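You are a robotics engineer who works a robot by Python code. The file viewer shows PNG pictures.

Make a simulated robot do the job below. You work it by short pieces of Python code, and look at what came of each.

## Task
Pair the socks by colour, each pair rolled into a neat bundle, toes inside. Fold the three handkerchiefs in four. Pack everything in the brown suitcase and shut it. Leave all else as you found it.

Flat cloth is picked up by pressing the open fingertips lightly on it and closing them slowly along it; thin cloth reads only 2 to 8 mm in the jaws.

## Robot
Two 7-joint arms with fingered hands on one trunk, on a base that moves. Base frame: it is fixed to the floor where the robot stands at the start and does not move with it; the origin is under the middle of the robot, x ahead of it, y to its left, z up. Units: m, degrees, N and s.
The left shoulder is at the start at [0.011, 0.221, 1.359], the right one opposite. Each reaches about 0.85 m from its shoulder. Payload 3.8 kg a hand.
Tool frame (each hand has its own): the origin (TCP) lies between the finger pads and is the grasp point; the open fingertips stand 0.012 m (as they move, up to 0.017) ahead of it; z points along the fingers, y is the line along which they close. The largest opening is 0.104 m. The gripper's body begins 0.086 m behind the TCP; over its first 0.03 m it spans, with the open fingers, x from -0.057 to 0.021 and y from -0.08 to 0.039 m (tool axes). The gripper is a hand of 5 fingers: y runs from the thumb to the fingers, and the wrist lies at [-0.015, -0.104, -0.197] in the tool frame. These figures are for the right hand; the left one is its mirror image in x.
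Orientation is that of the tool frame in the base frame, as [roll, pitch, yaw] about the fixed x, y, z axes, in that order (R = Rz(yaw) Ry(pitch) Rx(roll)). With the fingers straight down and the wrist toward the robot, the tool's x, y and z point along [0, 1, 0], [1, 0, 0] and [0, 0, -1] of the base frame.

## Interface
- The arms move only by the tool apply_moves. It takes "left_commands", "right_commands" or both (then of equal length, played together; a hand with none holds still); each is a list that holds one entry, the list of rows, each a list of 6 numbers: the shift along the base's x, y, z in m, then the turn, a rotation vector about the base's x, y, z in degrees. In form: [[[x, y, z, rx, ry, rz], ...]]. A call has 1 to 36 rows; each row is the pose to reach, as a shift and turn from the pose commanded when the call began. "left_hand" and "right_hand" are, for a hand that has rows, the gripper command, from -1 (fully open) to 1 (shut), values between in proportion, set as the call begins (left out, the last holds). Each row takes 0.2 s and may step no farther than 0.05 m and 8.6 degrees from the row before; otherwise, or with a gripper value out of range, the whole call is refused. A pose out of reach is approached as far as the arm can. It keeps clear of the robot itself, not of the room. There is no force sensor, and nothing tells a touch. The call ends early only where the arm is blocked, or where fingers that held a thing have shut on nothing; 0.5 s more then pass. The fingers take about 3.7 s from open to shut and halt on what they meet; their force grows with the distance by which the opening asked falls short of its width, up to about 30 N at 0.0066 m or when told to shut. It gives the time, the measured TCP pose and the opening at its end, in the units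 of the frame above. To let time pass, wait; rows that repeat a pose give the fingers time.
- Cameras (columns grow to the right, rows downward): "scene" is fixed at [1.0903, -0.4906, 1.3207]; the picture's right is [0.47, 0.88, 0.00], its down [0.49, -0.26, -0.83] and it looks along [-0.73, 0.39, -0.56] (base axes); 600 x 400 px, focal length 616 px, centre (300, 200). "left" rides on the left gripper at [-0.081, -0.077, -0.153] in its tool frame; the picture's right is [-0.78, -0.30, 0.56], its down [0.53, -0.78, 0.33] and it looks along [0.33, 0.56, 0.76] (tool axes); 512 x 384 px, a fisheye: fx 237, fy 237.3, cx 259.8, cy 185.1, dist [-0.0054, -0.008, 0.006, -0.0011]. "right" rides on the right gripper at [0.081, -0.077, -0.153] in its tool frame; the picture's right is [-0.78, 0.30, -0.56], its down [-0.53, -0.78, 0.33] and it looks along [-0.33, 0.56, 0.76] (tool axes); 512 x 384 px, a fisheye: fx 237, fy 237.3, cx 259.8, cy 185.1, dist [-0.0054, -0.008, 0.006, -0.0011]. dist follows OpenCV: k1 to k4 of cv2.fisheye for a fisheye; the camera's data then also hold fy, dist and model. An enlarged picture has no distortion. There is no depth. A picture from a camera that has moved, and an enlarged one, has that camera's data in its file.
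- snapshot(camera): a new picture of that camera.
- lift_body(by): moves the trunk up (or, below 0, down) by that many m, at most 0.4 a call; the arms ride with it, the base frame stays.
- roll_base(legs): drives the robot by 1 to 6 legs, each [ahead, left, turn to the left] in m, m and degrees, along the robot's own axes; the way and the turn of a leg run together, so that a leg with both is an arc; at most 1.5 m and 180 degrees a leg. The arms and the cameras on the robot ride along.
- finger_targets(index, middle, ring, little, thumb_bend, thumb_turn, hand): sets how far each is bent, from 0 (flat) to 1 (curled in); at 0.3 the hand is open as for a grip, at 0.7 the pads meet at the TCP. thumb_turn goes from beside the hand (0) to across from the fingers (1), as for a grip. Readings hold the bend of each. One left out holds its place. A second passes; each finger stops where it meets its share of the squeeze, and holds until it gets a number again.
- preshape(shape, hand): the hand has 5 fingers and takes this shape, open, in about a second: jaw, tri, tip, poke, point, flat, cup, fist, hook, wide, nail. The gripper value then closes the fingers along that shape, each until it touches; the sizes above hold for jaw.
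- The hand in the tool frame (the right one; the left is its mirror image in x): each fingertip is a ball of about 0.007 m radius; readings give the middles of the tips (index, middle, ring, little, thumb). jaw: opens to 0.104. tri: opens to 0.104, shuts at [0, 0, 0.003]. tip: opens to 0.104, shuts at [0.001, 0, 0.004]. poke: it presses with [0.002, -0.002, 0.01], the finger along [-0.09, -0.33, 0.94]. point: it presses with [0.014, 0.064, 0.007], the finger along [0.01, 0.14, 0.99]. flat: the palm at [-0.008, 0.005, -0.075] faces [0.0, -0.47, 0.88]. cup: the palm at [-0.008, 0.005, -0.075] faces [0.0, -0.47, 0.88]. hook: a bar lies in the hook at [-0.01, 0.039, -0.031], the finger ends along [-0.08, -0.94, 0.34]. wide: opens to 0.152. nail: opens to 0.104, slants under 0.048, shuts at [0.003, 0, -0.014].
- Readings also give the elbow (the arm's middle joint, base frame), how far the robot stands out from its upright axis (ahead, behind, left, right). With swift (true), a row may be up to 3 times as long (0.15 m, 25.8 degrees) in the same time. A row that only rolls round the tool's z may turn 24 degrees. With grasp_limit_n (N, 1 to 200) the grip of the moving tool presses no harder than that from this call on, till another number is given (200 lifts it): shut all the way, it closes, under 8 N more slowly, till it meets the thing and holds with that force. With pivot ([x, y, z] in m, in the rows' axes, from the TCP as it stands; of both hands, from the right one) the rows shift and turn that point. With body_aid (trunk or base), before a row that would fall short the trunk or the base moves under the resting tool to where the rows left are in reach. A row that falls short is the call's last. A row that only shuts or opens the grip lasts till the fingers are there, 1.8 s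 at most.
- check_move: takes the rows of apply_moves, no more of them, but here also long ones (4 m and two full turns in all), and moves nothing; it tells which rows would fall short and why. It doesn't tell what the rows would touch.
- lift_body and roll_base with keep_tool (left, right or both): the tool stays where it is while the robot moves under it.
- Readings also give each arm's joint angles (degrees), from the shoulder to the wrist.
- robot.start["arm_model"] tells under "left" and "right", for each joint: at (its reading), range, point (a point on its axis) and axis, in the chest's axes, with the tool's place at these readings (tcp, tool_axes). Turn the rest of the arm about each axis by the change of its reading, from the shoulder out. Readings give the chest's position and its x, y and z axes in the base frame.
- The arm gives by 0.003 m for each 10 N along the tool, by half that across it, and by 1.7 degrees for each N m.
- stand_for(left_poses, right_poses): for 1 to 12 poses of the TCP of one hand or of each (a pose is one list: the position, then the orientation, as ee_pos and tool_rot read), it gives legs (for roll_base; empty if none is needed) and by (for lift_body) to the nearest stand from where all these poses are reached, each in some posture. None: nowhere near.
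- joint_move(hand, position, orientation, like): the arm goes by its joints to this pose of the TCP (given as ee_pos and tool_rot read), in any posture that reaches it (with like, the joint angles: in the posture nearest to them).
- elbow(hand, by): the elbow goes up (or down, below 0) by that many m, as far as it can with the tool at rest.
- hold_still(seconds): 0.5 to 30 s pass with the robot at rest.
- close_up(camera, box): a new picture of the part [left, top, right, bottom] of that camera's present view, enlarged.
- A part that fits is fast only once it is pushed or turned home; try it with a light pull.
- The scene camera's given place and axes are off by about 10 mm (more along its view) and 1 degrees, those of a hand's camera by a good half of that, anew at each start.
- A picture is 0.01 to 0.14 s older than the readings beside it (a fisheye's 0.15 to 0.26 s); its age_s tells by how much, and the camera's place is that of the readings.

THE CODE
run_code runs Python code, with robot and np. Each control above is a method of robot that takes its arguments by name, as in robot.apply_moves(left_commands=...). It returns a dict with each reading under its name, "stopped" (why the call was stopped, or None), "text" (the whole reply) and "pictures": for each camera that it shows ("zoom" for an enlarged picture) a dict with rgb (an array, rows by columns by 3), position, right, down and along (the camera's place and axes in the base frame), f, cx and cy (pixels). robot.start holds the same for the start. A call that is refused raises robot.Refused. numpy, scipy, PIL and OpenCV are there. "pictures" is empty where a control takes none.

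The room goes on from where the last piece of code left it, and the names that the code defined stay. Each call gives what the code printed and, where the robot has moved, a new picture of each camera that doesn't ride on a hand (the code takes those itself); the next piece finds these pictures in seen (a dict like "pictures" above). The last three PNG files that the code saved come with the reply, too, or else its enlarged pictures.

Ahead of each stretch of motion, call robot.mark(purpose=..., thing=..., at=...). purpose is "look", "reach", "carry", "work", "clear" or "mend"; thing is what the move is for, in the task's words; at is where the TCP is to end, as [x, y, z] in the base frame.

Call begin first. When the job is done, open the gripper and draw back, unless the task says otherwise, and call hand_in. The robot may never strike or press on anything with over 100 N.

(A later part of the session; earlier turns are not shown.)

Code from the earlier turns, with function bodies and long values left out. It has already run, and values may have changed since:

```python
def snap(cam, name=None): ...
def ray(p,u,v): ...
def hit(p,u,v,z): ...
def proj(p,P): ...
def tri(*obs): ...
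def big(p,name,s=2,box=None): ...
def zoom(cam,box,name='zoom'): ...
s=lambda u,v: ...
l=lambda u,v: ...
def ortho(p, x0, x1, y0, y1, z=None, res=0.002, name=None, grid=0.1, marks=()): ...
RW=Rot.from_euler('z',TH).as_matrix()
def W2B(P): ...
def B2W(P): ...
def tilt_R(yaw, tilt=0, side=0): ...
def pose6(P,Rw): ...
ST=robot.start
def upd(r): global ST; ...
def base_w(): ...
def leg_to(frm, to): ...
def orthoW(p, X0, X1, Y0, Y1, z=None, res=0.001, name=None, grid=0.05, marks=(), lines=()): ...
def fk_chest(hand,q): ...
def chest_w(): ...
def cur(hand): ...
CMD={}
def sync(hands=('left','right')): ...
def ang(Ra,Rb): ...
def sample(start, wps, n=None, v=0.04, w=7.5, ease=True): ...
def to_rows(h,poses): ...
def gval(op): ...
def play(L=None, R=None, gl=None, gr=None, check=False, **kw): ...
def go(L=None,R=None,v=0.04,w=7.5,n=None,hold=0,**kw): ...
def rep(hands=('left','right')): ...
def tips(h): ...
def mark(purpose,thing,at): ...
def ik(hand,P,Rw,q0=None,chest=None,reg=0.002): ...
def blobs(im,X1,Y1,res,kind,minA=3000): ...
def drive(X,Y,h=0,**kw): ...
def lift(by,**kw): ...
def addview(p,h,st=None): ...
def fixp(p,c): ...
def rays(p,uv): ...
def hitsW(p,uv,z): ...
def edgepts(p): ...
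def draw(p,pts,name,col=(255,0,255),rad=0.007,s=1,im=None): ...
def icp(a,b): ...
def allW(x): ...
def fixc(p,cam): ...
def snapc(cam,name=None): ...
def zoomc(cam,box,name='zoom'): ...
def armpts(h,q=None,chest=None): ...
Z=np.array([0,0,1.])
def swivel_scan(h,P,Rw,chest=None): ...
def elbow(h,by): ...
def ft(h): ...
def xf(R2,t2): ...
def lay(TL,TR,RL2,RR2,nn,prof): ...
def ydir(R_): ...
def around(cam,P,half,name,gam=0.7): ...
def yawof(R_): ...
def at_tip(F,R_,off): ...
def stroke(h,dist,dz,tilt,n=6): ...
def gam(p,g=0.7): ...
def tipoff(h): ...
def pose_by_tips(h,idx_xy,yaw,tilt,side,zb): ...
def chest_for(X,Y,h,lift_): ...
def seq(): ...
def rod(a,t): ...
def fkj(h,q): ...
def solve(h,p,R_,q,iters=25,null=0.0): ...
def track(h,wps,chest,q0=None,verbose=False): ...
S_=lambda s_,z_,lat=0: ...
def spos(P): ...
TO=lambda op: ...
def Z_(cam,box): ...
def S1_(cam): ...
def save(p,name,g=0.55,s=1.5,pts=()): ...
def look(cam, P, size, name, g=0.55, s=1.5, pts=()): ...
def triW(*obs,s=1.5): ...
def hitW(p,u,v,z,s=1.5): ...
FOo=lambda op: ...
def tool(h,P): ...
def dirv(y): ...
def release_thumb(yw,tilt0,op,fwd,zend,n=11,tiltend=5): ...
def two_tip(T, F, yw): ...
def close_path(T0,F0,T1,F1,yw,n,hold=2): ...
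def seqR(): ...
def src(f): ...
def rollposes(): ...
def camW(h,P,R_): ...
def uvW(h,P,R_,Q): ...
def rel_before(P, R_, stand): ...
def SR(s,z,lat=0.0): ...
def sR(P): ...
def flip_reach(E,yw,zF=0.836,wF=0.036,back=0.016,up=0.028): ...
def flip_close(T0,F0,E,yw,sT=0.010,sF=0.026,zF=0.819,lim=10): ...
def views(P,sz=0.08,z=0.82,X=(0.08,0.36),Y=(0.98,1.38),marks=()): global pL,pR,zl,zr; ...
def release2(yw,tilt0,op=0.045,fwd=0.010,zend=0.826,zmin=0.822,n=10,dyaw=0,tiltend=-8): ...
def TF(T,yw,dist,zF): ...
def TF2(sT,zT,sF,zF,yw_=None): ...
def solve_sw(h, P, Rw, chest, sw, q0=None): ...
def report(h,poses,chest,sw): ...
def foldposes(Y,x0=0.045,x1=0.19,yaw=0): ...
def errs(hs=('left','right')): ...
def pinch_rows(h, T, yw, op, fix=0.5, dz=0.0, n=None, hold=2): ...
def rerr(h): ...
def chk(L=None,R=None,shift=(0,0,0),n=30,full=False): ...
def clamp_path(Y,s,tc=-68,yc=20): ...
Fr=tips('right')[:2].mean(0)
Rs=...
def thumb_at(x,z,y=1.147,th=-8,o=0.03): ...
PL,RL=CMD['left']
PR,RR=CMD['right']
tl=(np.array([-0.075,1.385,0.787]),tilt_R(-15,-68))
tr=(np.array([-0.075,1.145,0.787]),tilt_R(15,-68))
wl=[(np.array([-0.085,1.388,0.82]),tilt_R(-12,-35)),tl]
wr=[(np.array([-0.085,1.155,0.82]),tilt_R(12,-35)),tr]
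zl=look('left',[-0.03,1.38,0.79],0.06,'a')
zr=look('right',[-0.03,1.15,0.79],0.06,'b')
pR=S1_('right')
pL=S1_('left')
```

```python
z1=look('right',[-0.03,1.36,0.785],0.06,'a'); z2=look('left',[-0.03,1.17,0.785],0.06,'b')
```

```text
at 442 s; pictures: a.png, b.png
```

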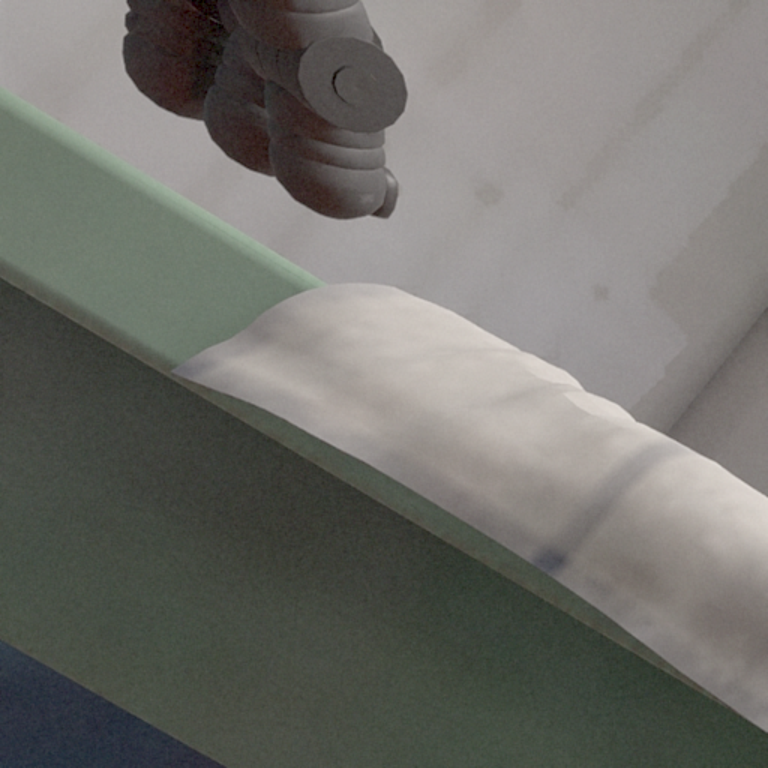

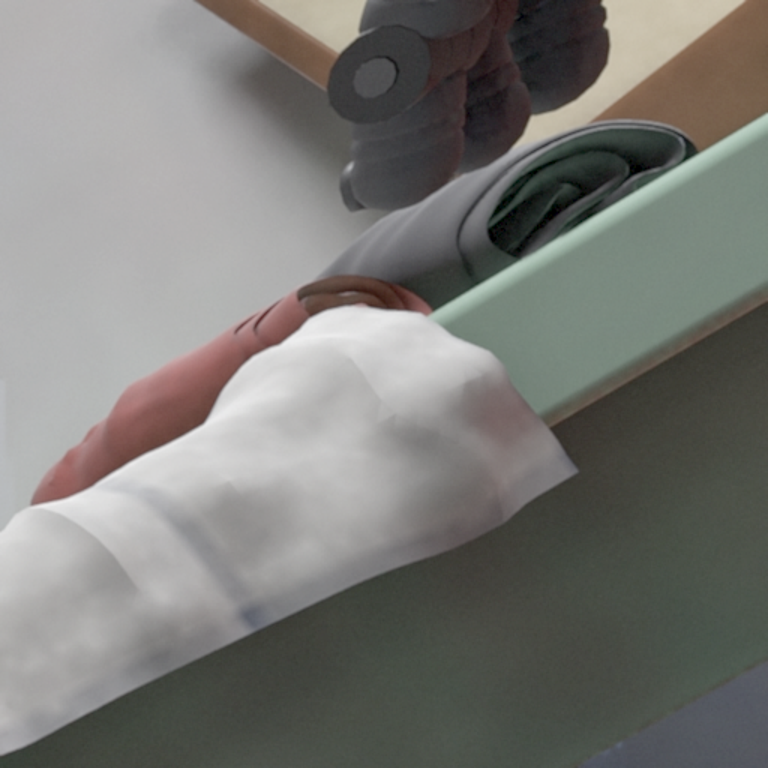

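```python
print('L corner',triW((zl,306,594),(z1,172,372)))
print('L mark',triW((zl,667,350),(z1,549,565)))
print('R mark',triW((zr,55,372),(z2,252,622)))
print('R edge kink',triW((zr,275,558),(z2,505,521)))
def rayW(p,u,v,s=1.5):
    a=hitW(p,u,v,0.5,s); b=B2W(p['position']); d=a-b; d/=np.linalg.norm(d)
    if d@ (RW.T@np.array(p['along']))<0: d=-d
    return b,d
def hitX(p,u,v,X,s=1.5):
    b,d=rayW(p,u,v,s); return (b+d*(X-b[0])/d[0]).round(4)
for X in (-0.025,-0.03,-0.035): print('R corner',hitX(z2,578,471,X))
print('table side L',hitX(zl,135,497,-0.016),hitX(zl,200,643,-0.016),hitX(z1,0,90,-0.016),hitX(z1,0,275,-0.016))
print('table side R',hitX(zr,500,395,-0.016),hitX(zr,470,590,-0.016),hitX(z2,767,113,-0.016),hitX(z2,767,298,-0.016))
print(tips('left').round(4),tips('right').round(4))
print('idx R by left cam',hitX(z2,402,160,tips('right')[0][0]),'idx L by right cam',hitX(z1,330,168,tips('left')[0][0]))
```

```text
L corner (array([-0.0231,  1.4094,  0.7677]), array([0.001, 0.001]))
L mark (array([-0.0179,  1.3372,  0.7725]), array([0.0009, 0.0009]))
R mark (array([-0.0205,  1.1974,  0.7627]), array([0.0003, 0.0003]))
R edge kink (array([-0.0218,  1.1504,  0.7553]), array([0.0001, 0.0001]))
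R corner [-0.025   1.1375  0.7569]
R corner [-0.03    1.1421  0.7574]
R corner [-0.035   1.1467  0.7578]
table side L [-0.016   1.4297  0.7955] [-0.016   1.4316  0.7681] [-0.016   1.474   0.7977] [-0.016   1.451   0.7673]
table side R [-0.016   1.13    0.7976] [-0.016   1.1175  0.7663] [-0.016   1.0588  0.7979] [-0.016   1.0826  0.7669]
[[-0.0633  1.3756  0.8146]
 [-0.0588  1.3916  0.8157]
 [-0.0569  1.409   0.816 ]
 [-0.0641  1.4265  0.8232]
 [-0.0854  1.387   0.7604]] [[-0.0625  1.1568  0.8159]
 [-0.0585  1.1396  0.8154]
 [-0.0556  1.124   0.8183]
 [-0.0626  1.1066  0.8262]
 [-0.0869  1.1442  0.7622]]
idx R by left cam [-0.0625  1.1598  0.8187] idx L by right cam [-0.0633  1.3743  0.8136]
at 442 s; pictures: none, as the robot has not moved
```

```python
RcL=tilt_R(-15,-68); RcR=tilt_R(15,-68)
def thL(x,z,op,y=1.386): return at_tip([x,y,z],RcL,TO(op))
def thR(x,z,op,y=1.156): return at_tip([x,y,z],RcR,TO(op))
mark('reach','white handkerchief',thR(0,0.74,0.067)[0])
sync()
go(L=[thL(-0.06,0.751,0.058),thL(-0.035,0.750,0.058)],R=[thR(-0.06,0.742,0.067),thR(-0.035,0.738,0.067)],gl=gval(0.058),gr=gval(0.067),v=0.012)
go(L=[thL(0.004,0.750,0.058)],R=[thR(-0.002,0.738,0.067)],v=0.012)
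print(tips('left').round(4),tips('right').round(4))
zl=look('left',[-0.02,1.38,0.78],0.06,'a'); zr=look('right',[-0.02,1.15,0.78],0.06,'b'); z2=look('left',[-0.02,1.16,0.775],0.06,'c')
```

```text
t442.5 left [-0.0711  1.3844  0.7888] err [-0.0468  0.0012  0.0034] 1.8 deg open 0.0574 q [-10.9, 37.8, -44.6, 97.1, -124.8, -53.4, 145.6]
t442.5 right [-0.0768  1.1468  0.791 ] err [-0.0541 -0.0125  0.0134] 3.9 deg open 0.0687 q [10.9, 48.0, -74.9, 100.1, -101.4, -67.3, 134.5]
t444.4 left [-0.0319  1.3845  0.7884] err [-0.0466  0.0014  0.003 ] 1.7 deg open 0.0577 q [-5.2, 35.9, -44.5, 93.2, -123.7, -50.3, 147.2]
t444.4 right [-0.0436  1.1468  0.7911] err [-0.054  -0.0125  0.0135] 3.9 deg open 0.069 q [15.2, 46.5, -74.9, 97.1, -99.1, -64.8, 135.9]
[[-0.0158  1.3746  0.82  ]
 [-0.0125  1.3906  0.8194]
 [-0.0088  1.4071  0.8216]
 [-0.0155  1.4249  0.8291]
 [-0.0441  1.3875  0.7536]] [[-0.025   1.1573  0.8264]
 [-0.0193  1.1418  0.8265]
 [-0.0192  1.1257  0.8264]
 [-0.0261  1.1076  0.8354]
 [-0.0592  1.1428  0.7518]]
at 444 s; pictures: scene, a.png, b.png, c.png
```

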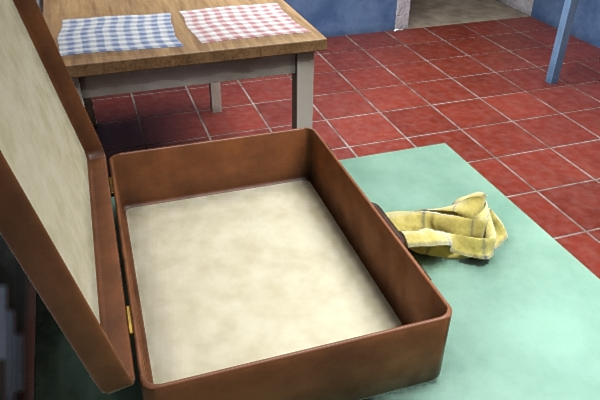

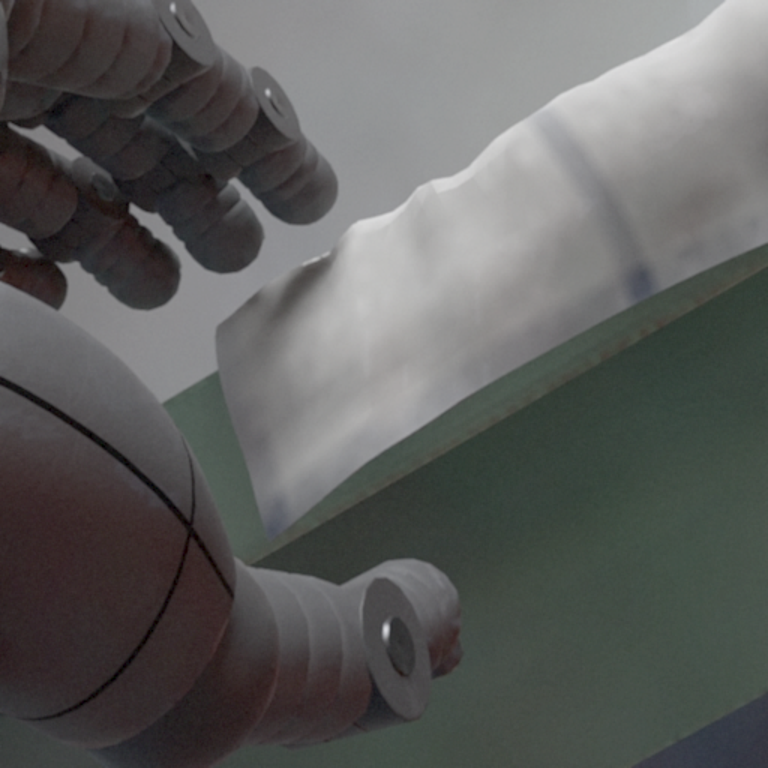

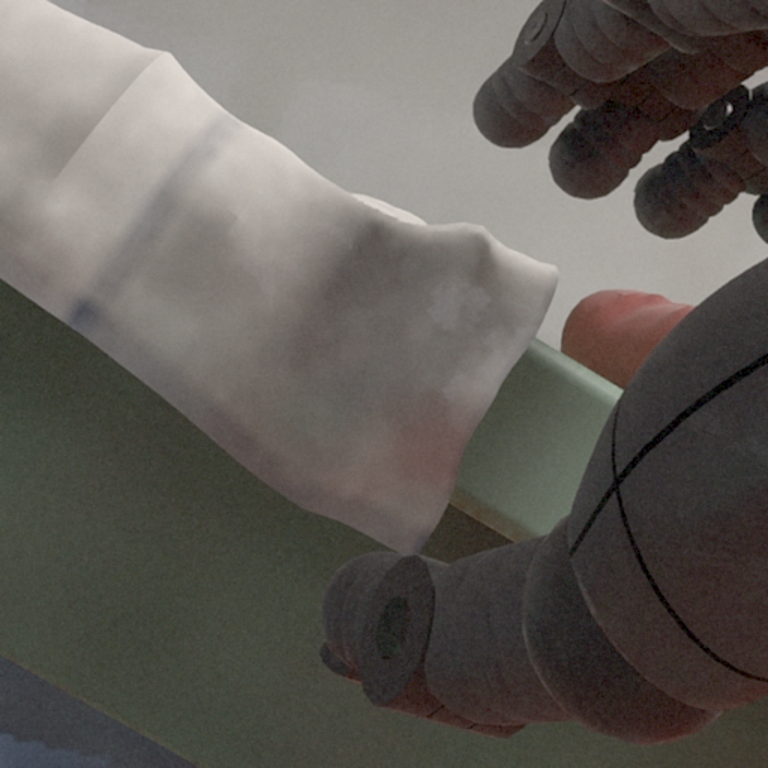

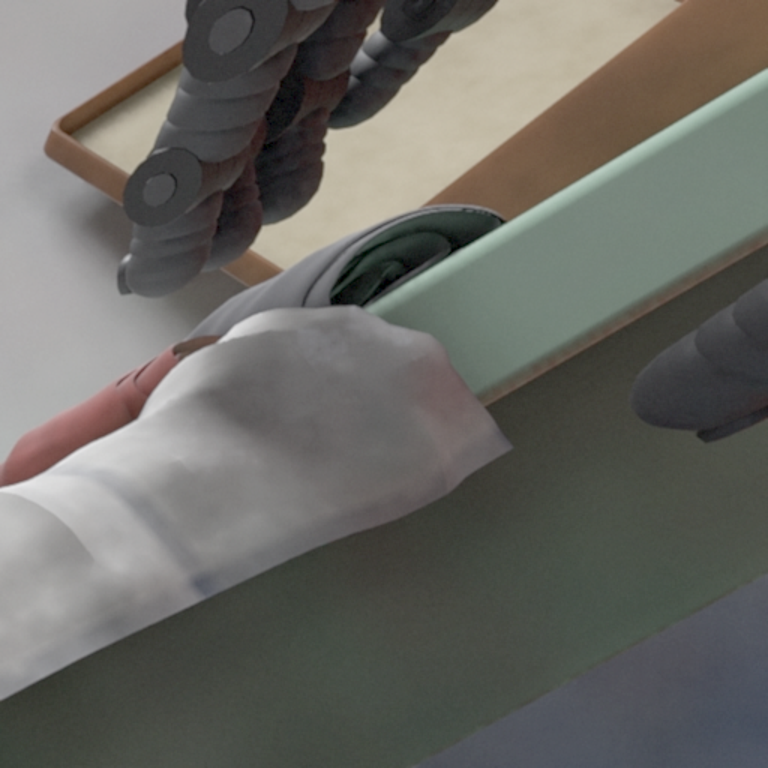

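```python
print(ST['text'][-400:])
_play0=play
def play(L=None,R=None,gl=None,gr=None,check=False,**kw):
    r=_play0(L,R,gl,gr,check,**kw)
    if not check:
        tail=r['text'].split('chest axes')[-1].split('\n')[1:]
        tail=[t for t in tail if t.strip()]
        if tail and not r.get('stopped'): print('NOTE',tail)
        for h,x in (('left',L),('right',R)):
            if x:
                p,R_=cur(h)
                if np.linalg.norm(p-CMD[h][0])>0.009 or ang(R_,CMD[h][1])>3: print('OFF -> sync',h); sync([h])
    return r
sync()
print(chk([thL(-0.035,0.750,0.058),thL(0.004,0.750,0.058)],[thR(-0.04,0.738,0.067),thR(-0.002,0.738,0.067)],n=6))
for yw,tc in [(22,-68),(15,-62),(25,-72)]:
    Rr=tilt_R(yw,tc); print(yw,tc,chk(None,[at_tip([-0.04,1.156,0.738],Rr,TO(0.067)),at_tip([-0.002,1.156,0.738],Rr,TO(0.067))],n=6))
```

```text
0.9869]
left joints allow a turn about the tool's z of: [270.0, -110.0]
right joints allow a turn about the tool's z of: [170.0, -270.0]
trunk travel left (down, up): [-0.279, 0.177]
robot x, y, heading: [1.6637, 0.4636, -99.2]
stands out: [0.46, 0.34, 0.46, 0.49]
chest position: [1.6619, 0.4689, 1.2073]
chest axes: [[-0.1558, -0.9842, -0.0844], [0.9877, -0.1563, 0.0], [-0.0132, -0.0834, 0.9964]]
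every row is in reach
22 -68 every row is in reach
15 -62 every row is in reach
25 -72 every row is in reach
at 444 s; pictures: scene
```

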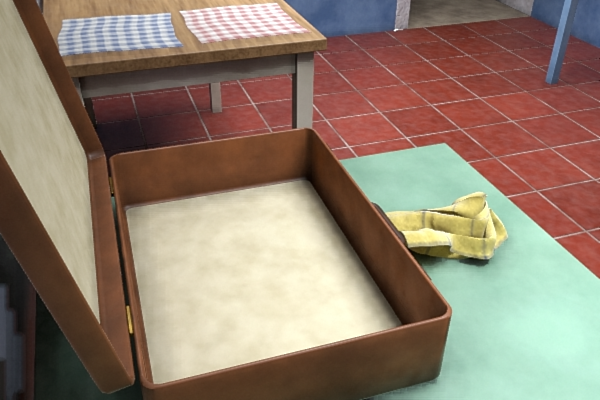

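```python
go(L=[thL(-0.036,0.750,0.058)],R=[thR(-0.042,0.738,0.067)],v=0.012)
print(tips('left')[4].round(4),tips('right')[4].round(4))
def resid(h):
    p,R_=cur(h); return np.linalg.norm(p-CMD[h][0]),ang(R_,CMD[h][1])
if max(resid('left')[0],resid('right')[0])<0.004:
    go(L=[thL(0.004,0.750,0.058)],R=[thR(-0.002,0.738,0.067)],v=0.012)
print(tips('left').round(4),tips('right').round(4))
zl=look('left',[-0.02,1.38,0.78],0.06,'a'); zr=look('right',[-0.02,1.15,0.78],0.06,'b'); z2=look('left',[-0.02,1.16,0.775],0.06,'c')
```

```text
t445.2 left [-0.025   1.3829  0.7859] err [ 0.0003 -0.0003  0.0005] 0.2 deg open 0.0577 q [-3.1, 34.5, -45.7, 89.8, -125.4, -52.6, 149.4]
t445.2 right [-0.0299  1.1588  0.7778] err [-0.0003 -0.0005  0.0002] 0.4 deg open 0.069 q [17.0, 40.4, -75.8, 87.9, -103.6, -67.8, 140.0]
[-0.0362  1.3854  0.7507] [-0.0428  1.1553  0.7375]
t446.7 left [0.0146 1.3832 0.7861] err [-0.0001  0.0001  0.0007] 0.2 deg open 0.0577 q [2.3, 31.7, -44.9, 84.7, -126.2, -49.4, 152.2]
t446.7 right [0.0097 1.1584 0.7772] err [-0.0006 -0.0009 -0.0004] 0.3 deg open 0.069 q [20.9, 37.6, -74.6, 82.7, -102.8, -64.5, 142.8]
[[0.0298 1.3736 0.8182]
 [0.0331 1.3896 0.8176]
 [0.0368 1.4061 0.8197]
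 [0.0299 1.424  0.8268]
 [0.0034 1.3858 0.751 ]] [[ 0.0266  1.169   0.8141]
 [ 0.0317  1.1531  0.8141]
 [ 0.0322  1.1365  0.8155]
 [ 0.0243  1.1188  0.8221]
 [-0.0033  1.1549  0.7369]]
at 447 s; pictures: scene, a.png, b.png, c.png
```

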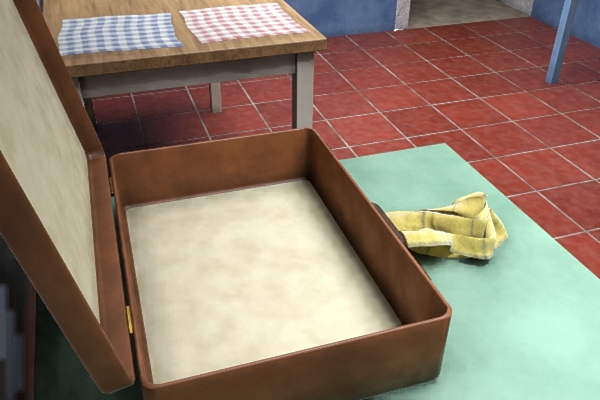

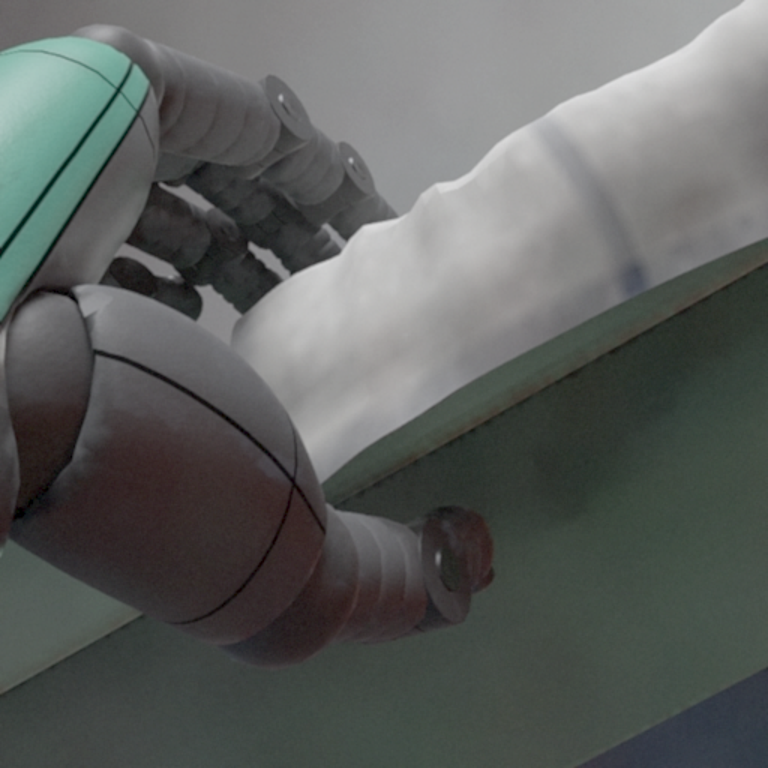

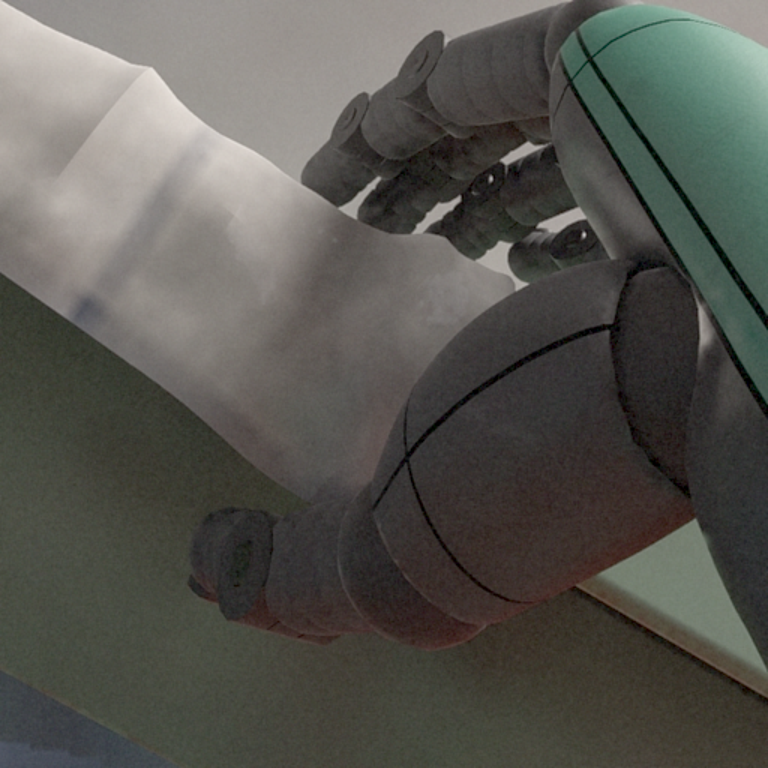

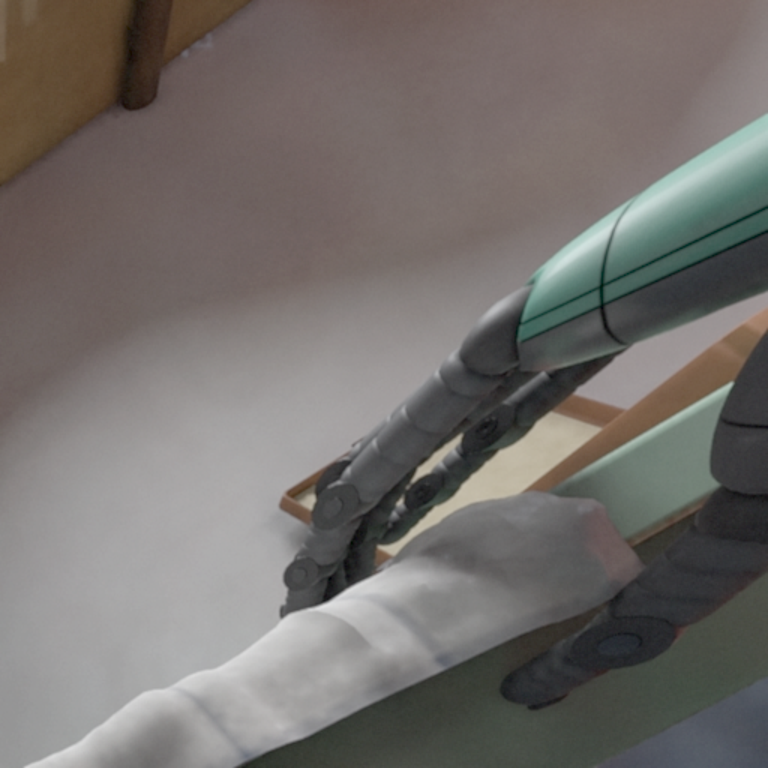

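```python
mark('work','white handkerchief',thL(-0.03,0.77,0.05)[0])
play(L=[thL(0.004,0.7505,o) for o in (0.053,0.048,0.0445,0.0445)],R=[thR(-0.002,z,0.067) for z in (0.741,0.745,0.749,0.750)],gl=gval(0.0445))
print(tips('left').round(4))
go(L=[thL(-0.015,0.7510,0.0445)],R=[thR(-0.018,0.753,0.067)],v=0.006)
print(tips('left').round(4),tips('right').round(4))
z1=look('right',[-0.025,1.385,0.775],0.045,'a'); z2=look('left',[-0.025,1.15,0.775],0.045,'b'); zl=look('left',[-0.02,1.38,0.78],0.06,'c')
```

```text
t448.0 left [0.0123 1.3845 0.7807] err [-0.      0.0007  0.001 ] 0.4 deg open 0.0452 q [2.5, 31.4, -45.6, 83.2, -126.7, -50.7, 153.1]
t448.0 right [0.0099 1.1591 0.7893] err [-0.0004 -0.0002 -0.0003] 0.4 deg open 0.069 q [20.7, 39.1, -74.0, 85.9, -101.7, -63.5, 140.9]
[[0.0252 1.3746 0.8075]
 [0.0294 1.3911 0.8068]
 [0.0303 1.4087 0.8079]
 [0.0237 1.4262 0.8147]
 [0.004  1.3865 0.7512]]
t449.5 left [-0.0069  1.3841  0.7812] err [-0.0002  0.0003  0.001 ] 0.5 deg open 0.0447 q [-0.2, 32.7, -45.7, 85.9, -126.4, -52.0, 151.6]
t449.5 right [-0.0063  1.159   0.7926] err [-0.0006 -0.0003 -0.    ] 0.4 deg open 0.069 q [19.0, 40.6, -74.2, 88.9, -101.8, -64.6, 139.4]
[[ 0.0062  1.3749  0.8072]
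 [ 0.0102  1.3908  0.8074]
 [ 0.0111  1.4084  0.8084]
 [ 0.0049  1.4247  0.8152]
 [-0.0152  1.3861  0.7516]] [[ 0.0106  1.1695  0.8295]
 [ 0.0157  1.1536  0.8295]
 [ 0.0145  1.1373  0.8305]
 [ 0.0083  1.1193  0.8375]
 [-0.0193  1.1554  0.7523]]
at 449 s; pictures: scene, a.png, b.png, c.png
```

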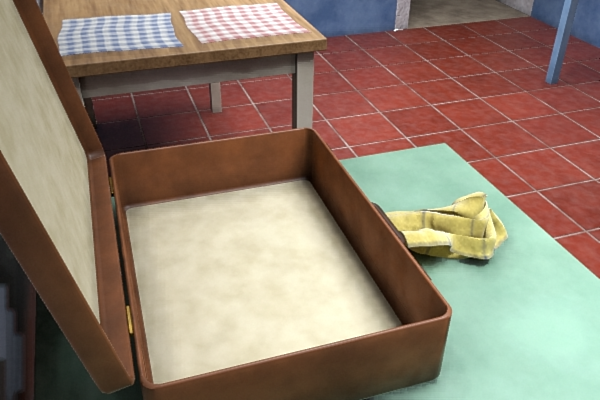

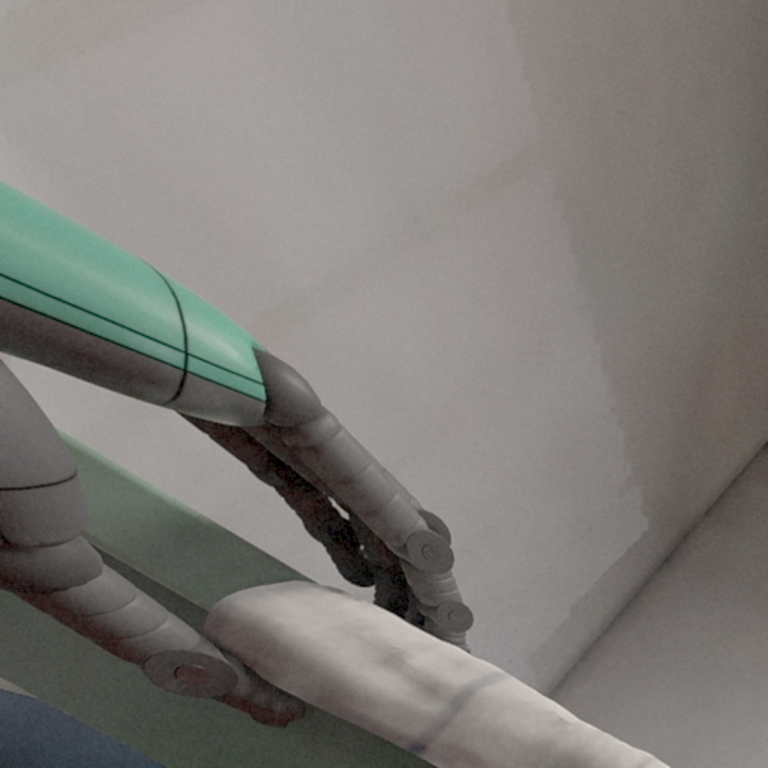

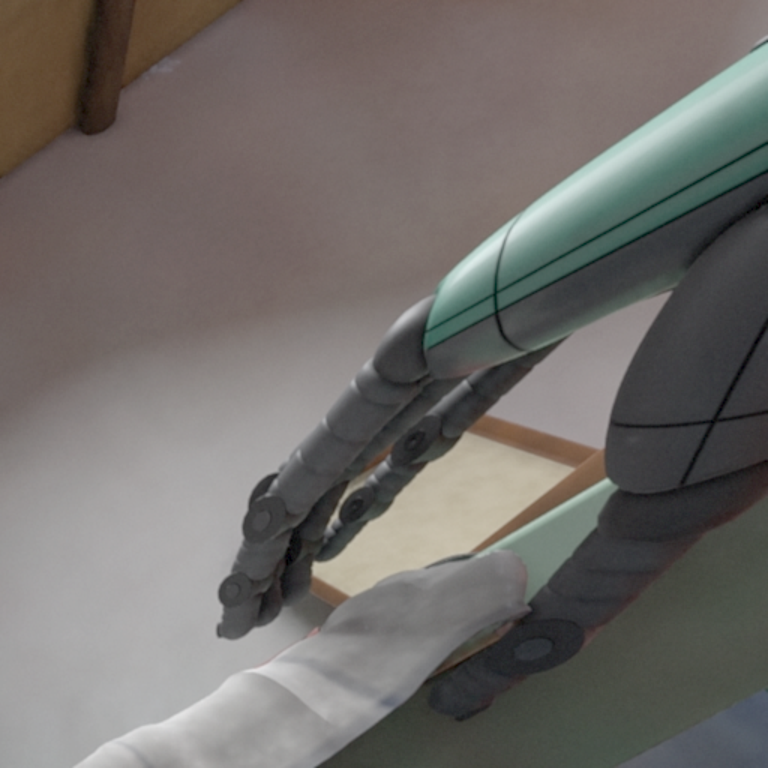

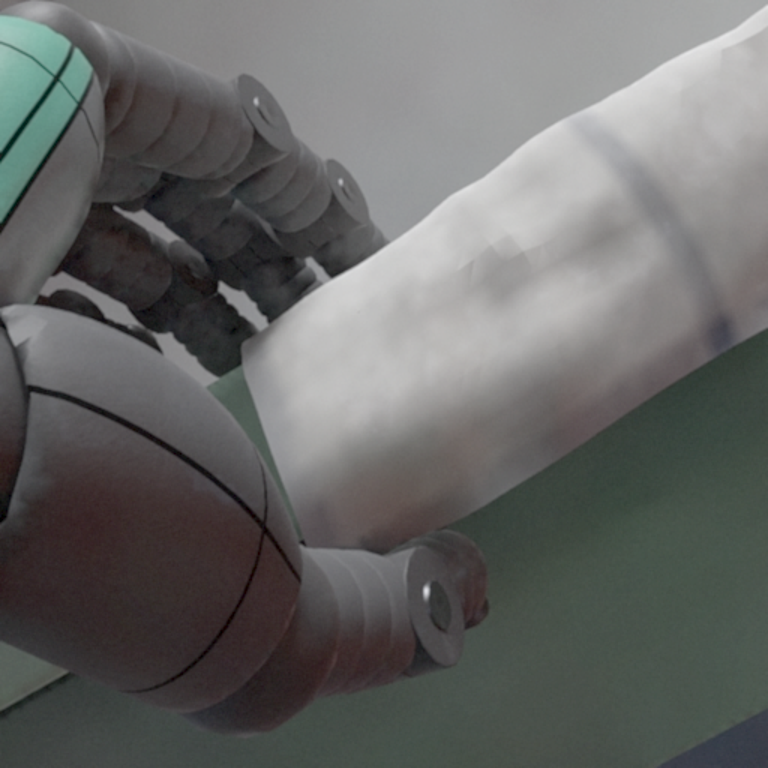

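```python
go(L=[thL(-0.025,0.758,0.0445),thL(-0.033,0.770,0.0445),thL(-0.037,0.781,0.0445)],R=[thR(-0.028,0.765,0.067),thR(-0.035,0.777,0.067),thR(-0.038,0.786,0.067)],v=0.007)
print(tips('left').round(4),tips('right').round(4))
z1=look('right',[-0.04,1.385,0.79],0.045,'a'); zr=look('right',[-0.04,1.15,0.795],0.05,'b'); zl=look('left',[-0.04,1.38,0.795],0.05,'c')
```

```text
t451.4 left [-0.0285  1.3841  0.8101] err [ 0.0003  0.0003 -0.0001] 0.3 deg open 0.0432 q [-5.6, 36.7, -43.5, 96.2, -123.3, -50.1, 146.3]
t451.4 right [-0.0261  1.1593  0.8259] err [-0.0004  0.      0.0003] 0.3 deg open 0.069 q [16.6, 45.9, -73.0, 99.6, -99.6, -64.1, 133.7]
[[-0.0165  1.3746  0.8357]
 [-0.0114  1.3909  0.8353]
 [-0.0104  1.4083  0.8373]
 [-0.0166  1.4247  0.8441]
 [-0.0368  1.3861  0.7806]] [[-0.0092  1.1699  0.8628]
 [-0.0041  1.154   0.8628]
 [-0.0053  1.1377  0.8638]
 [-0.0114  1.1197  0.8708]
 [-0.039   1.1558  0.7856]]
at 451 s; pictures: scene, a.png, b.png, c.png
```

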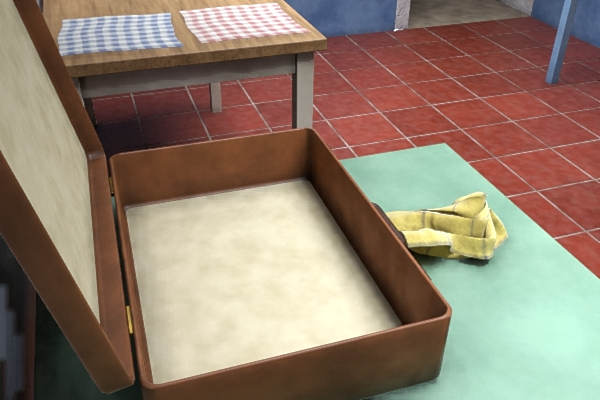

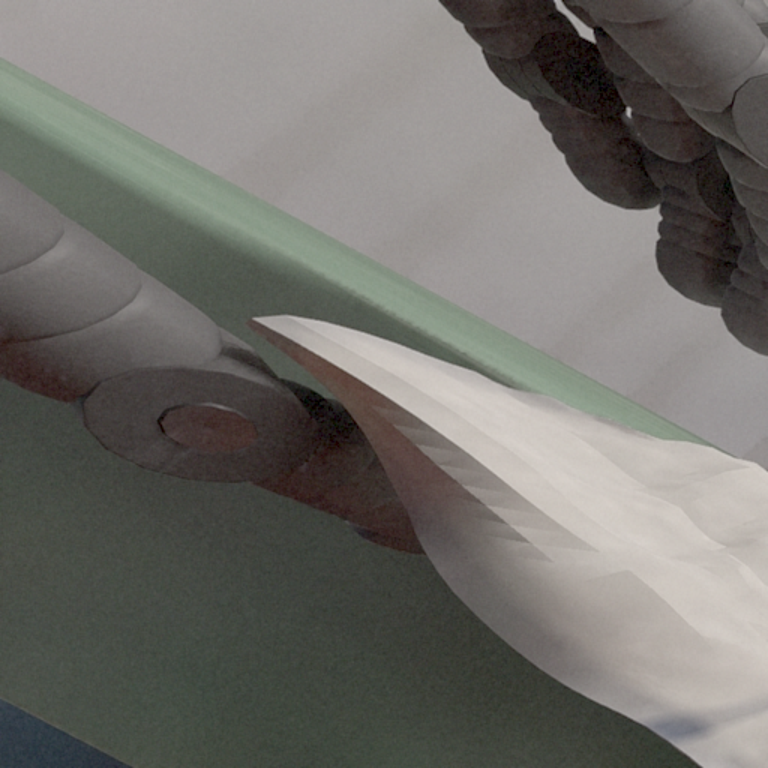

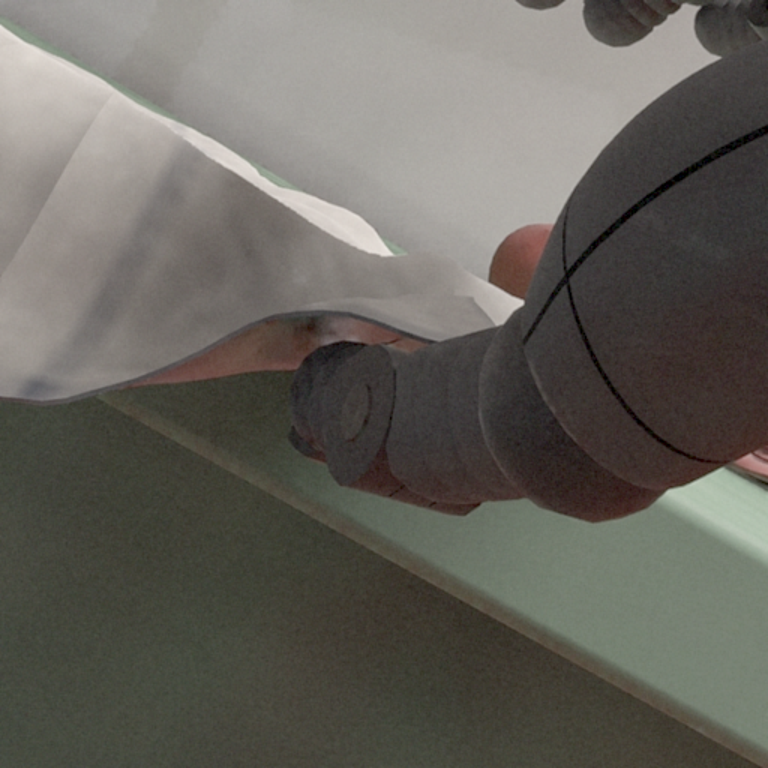

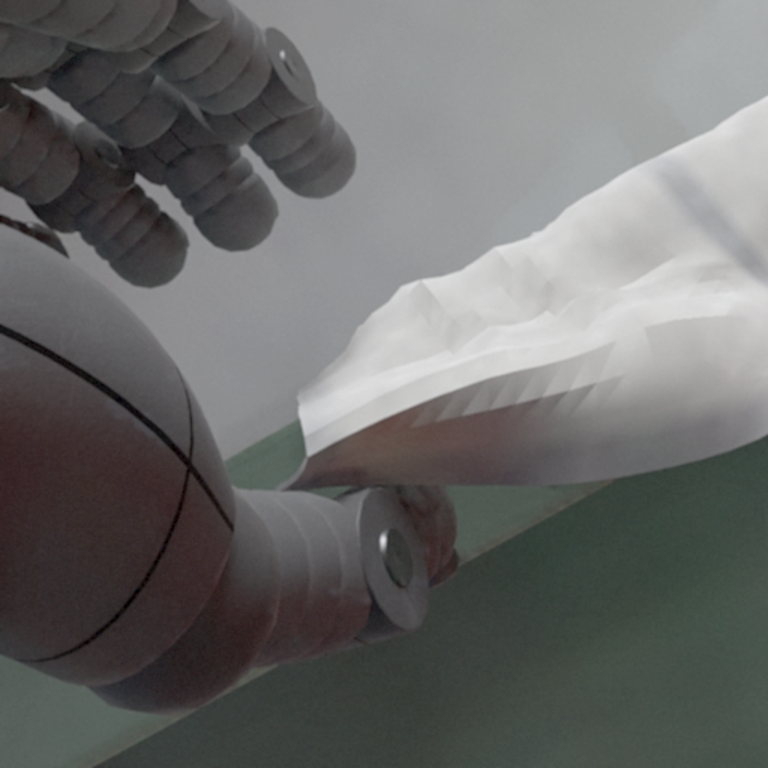

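```python
n=13
a=[thL(-0.039,0.783+0.003*min(1,i/8),max(0,0.044-0.0056*(i+0.5))) for i in range(n)]
b=[thR(-0.039,0.787,max(0,0.068-0.0056*(i+0.5))) for i in range(n)]
play(L=a+a[-1:],R=b+b[-1:],gl=1,gr=1,grasp_limit_n=12); ft('left'); ft('right')
z1=look('right',[-0.04,1.385,0.795],0.045,'a'); zr=look('right',[-0.04,1.15,0.795],0.05,'b'); zl=look('left',[-0.04,1.38,0.795],0.05,'c')
```

```text
t454.6 left [-0.0387  1.3856  0.7946] err [ 0.0001 -0.0004  0.0001] 0.2 deg open 0.0 q [-5.6, 36.3, -45.1, 93.4, -124.8, -52.9, 147.9]
t454.6 right [-0.0395  1.1556  0.7953] err [-0.0007 -0.0004 -0.0002] 0.4 deg open 0.0 q [15.4, 43.6, -74.7, 93.7, -102.9, -67.1, 137.4]
left tips [[-0.0076, 0.0039, 0.0039], [0.011, -0.0009, 0.0026], [0.0282, -0.0004, 0.0017], [0.0429, 0.002, -0.0127], [0.0015, -0.0039, 0.0036]] [0.7, 0.72, 0.71, 0.72, 0.7, 1.0] z [0.7968 0.7928 0.7935 0.8011 0.7896]
right tips [[0.0075, 0.004, 0.0048], [-0.0113, 0.0004, 0.0036], [-0.0268, 0.0002, -0.0002], [-0.0421, 0.0022, -0.0117], [0.0009, -0.0067, 0.0037]] [0.7, 0.72, 0.72, 0.72, 0.7, 1.0] z [0.7972 0.7944 0.7957 0.8019 0.7877]
at 455 s; pictures: scene, a.png, b.png, c.png
```

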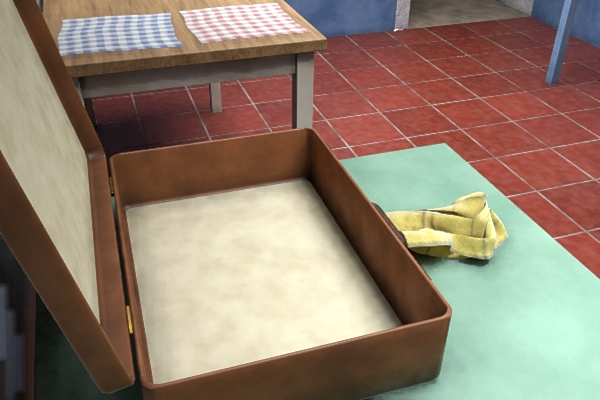

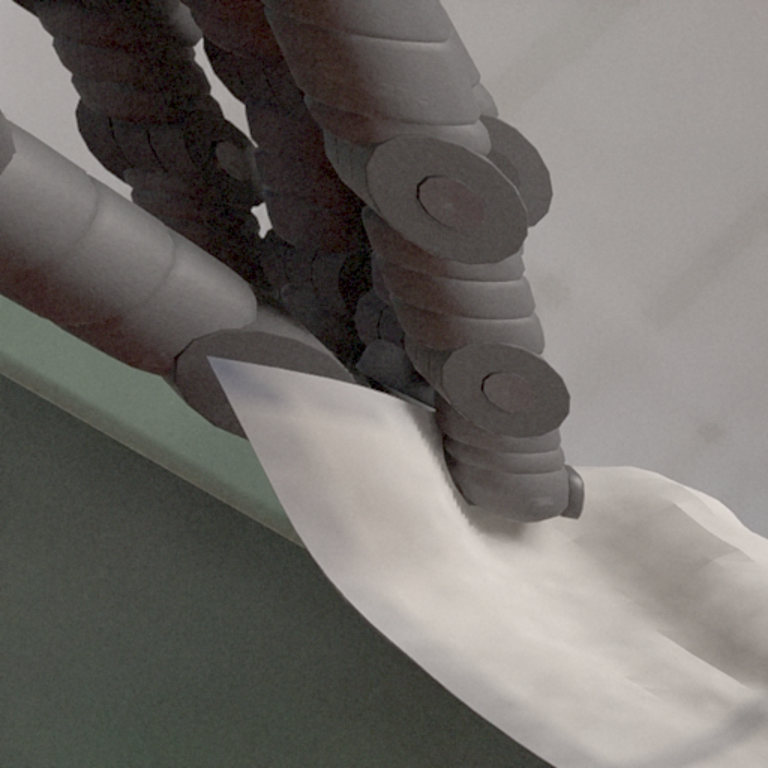

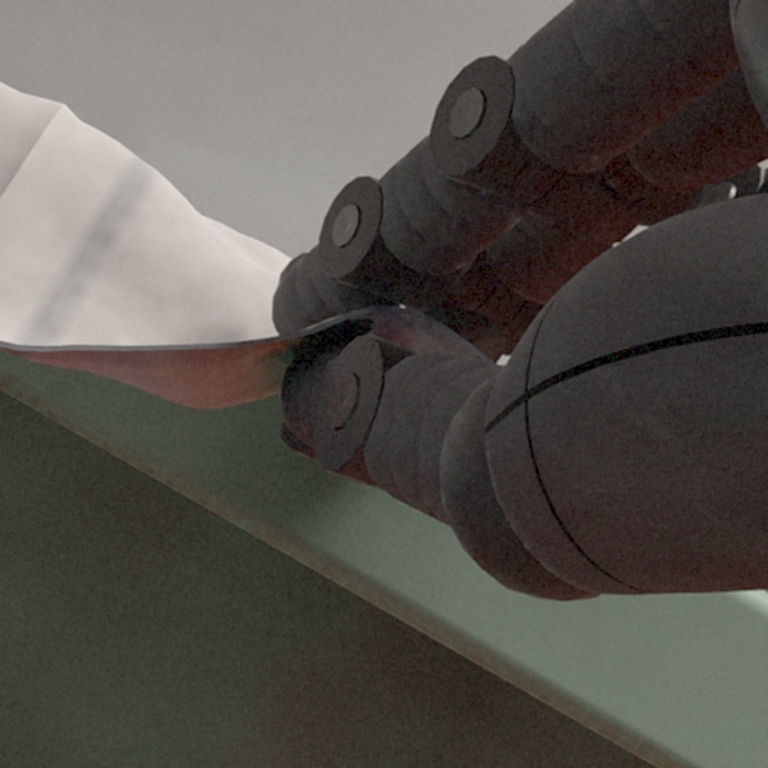

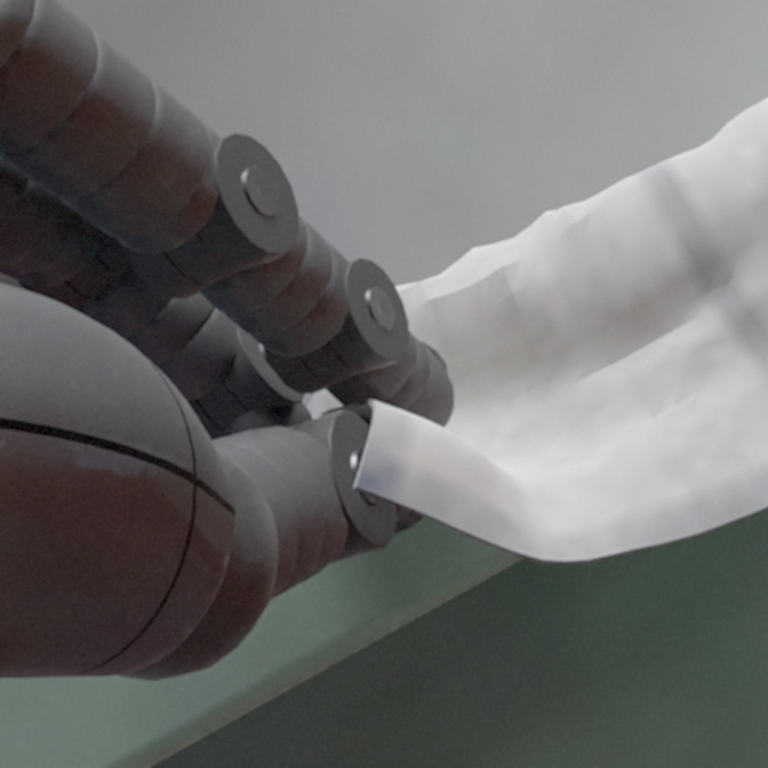

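```python
PO=[0,-0.002,0.004]
a=[at_tip([-0.036,1.386,0.815],RcL,PO),at_tip([-0.030,1.388,0.87],tilt_R(-14,-48),PO)]
b=[at_tip([-0.036,1.156,0.815],RcR,PO),at_tip([-0.030,1.154,0.87],tilt_R(14,-48),PO)]
mark('work','white handkerchief',b[-1][0])
go(L=a,R=b,v=0.02)
pR=S1_('right'); pL=S1_('left'); save(pL,'a'); save(pR,'b')
orthoW(gam(pL,0.7),-0.10,0.33,1.06,1.46,z=0.8005,res=0.0005,name='c',grid=0.025)
```

```text
t456.3 left [-0.0319  1.3886  0.8745] err [-0.0003  0.0002  0.0003] 0.4 deg open 0.0 q [-21.5, 33.2, -21.2, 126.1, -65.0, -20.8, 83.7]
t456.3 right [-0.0321  1.1539  0.8741] err [-0.0005  0.0003 -0.0001] 0.1 deg open 0.0 q [15.7, 57.7, -64.9, 125.8, -62.0, -51.9, 103.7]
at 456 s; pictures: scene, a.png, b.png, c.png
```

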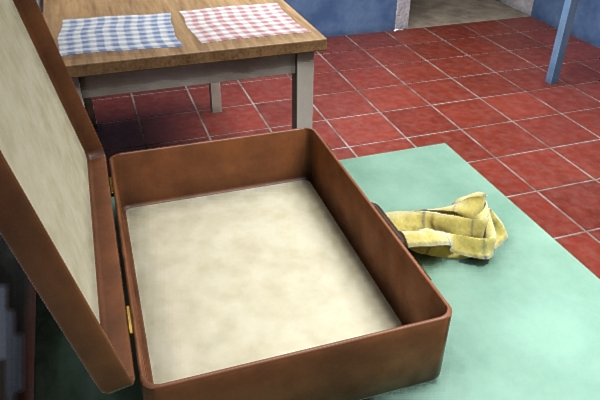

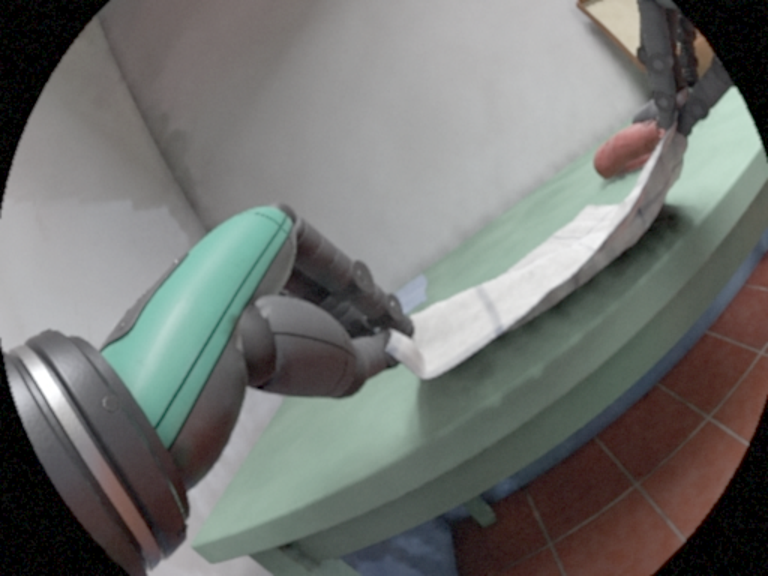

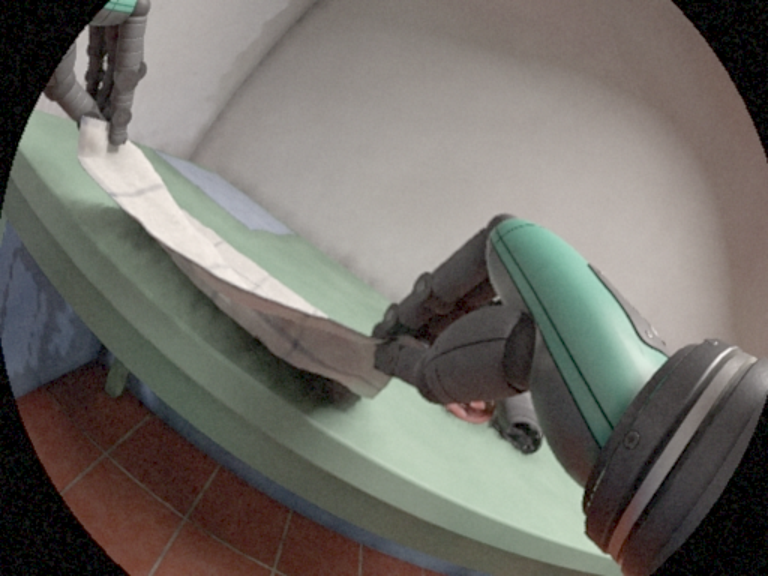

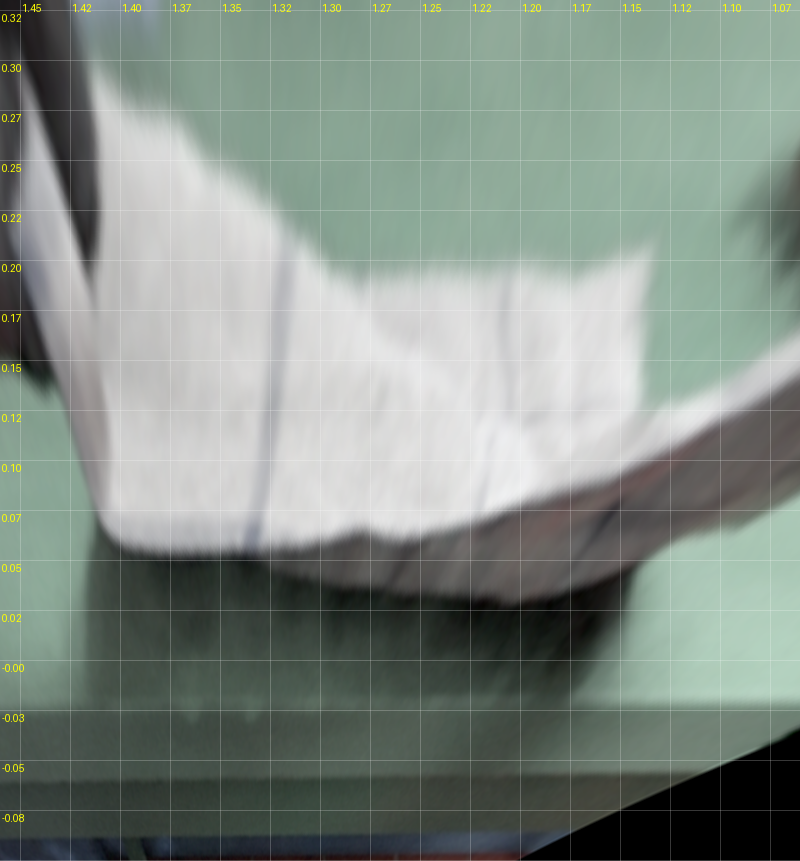

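```python
def mapto(poses,stand): return [rel_before(p,r,stand) for p,r in poses]
def layposes(x,Y0,yw,ztop=1.10):
    return [(np.array([x,Y0-0.02,ztop]),tilt_R(yw,-20)),(np.array([x,Y0+0.14,0.94]),tilt_R(yw,-20)),(np.array([x,Y0+0.025,0.825]),tilt_R(yw,-38)),(np.array([x,Y0-0.02,0.83]),tilt_R(yw,-25))]
hangL=[(np.array([0.0,1.40,0.98]),tilt_R(-10,-35)),(np.array([0.04,1.40,1.12]),tilt_R(-10,-25))]; hangR=[(np.array([0.0,1.147,0.98]),tilt_R(10,-35)),(np.array([0.04,1.147,1.12]),tilt_R(10,-25))]
for st,yl,yr in [((-0.34,0.38,35),65,80),((-0.36,0.36,45),70,85),((-0.33,0.33,45),75,90),((-0.38,0.42,30),55,75),((-0.32,0.30,55),75,90)]:
    print(st,chk(hangL+mapto(layposes(0.012,0.60,yl),st),hangR+mapto(layposes(0.267,0.60,yr),st),n=36))
```

```text
(-0.34, 0.38, 35) every row is in reach
(-0.36, 0.36, 45) every row is in reach
(-0.33, 0.33, 45) every row is in reach
(-0.38, 0.42, 30) every row is in reach
(-0.32, 0.3, 55) every row is in reach
at 456 s; pictures: scene
```

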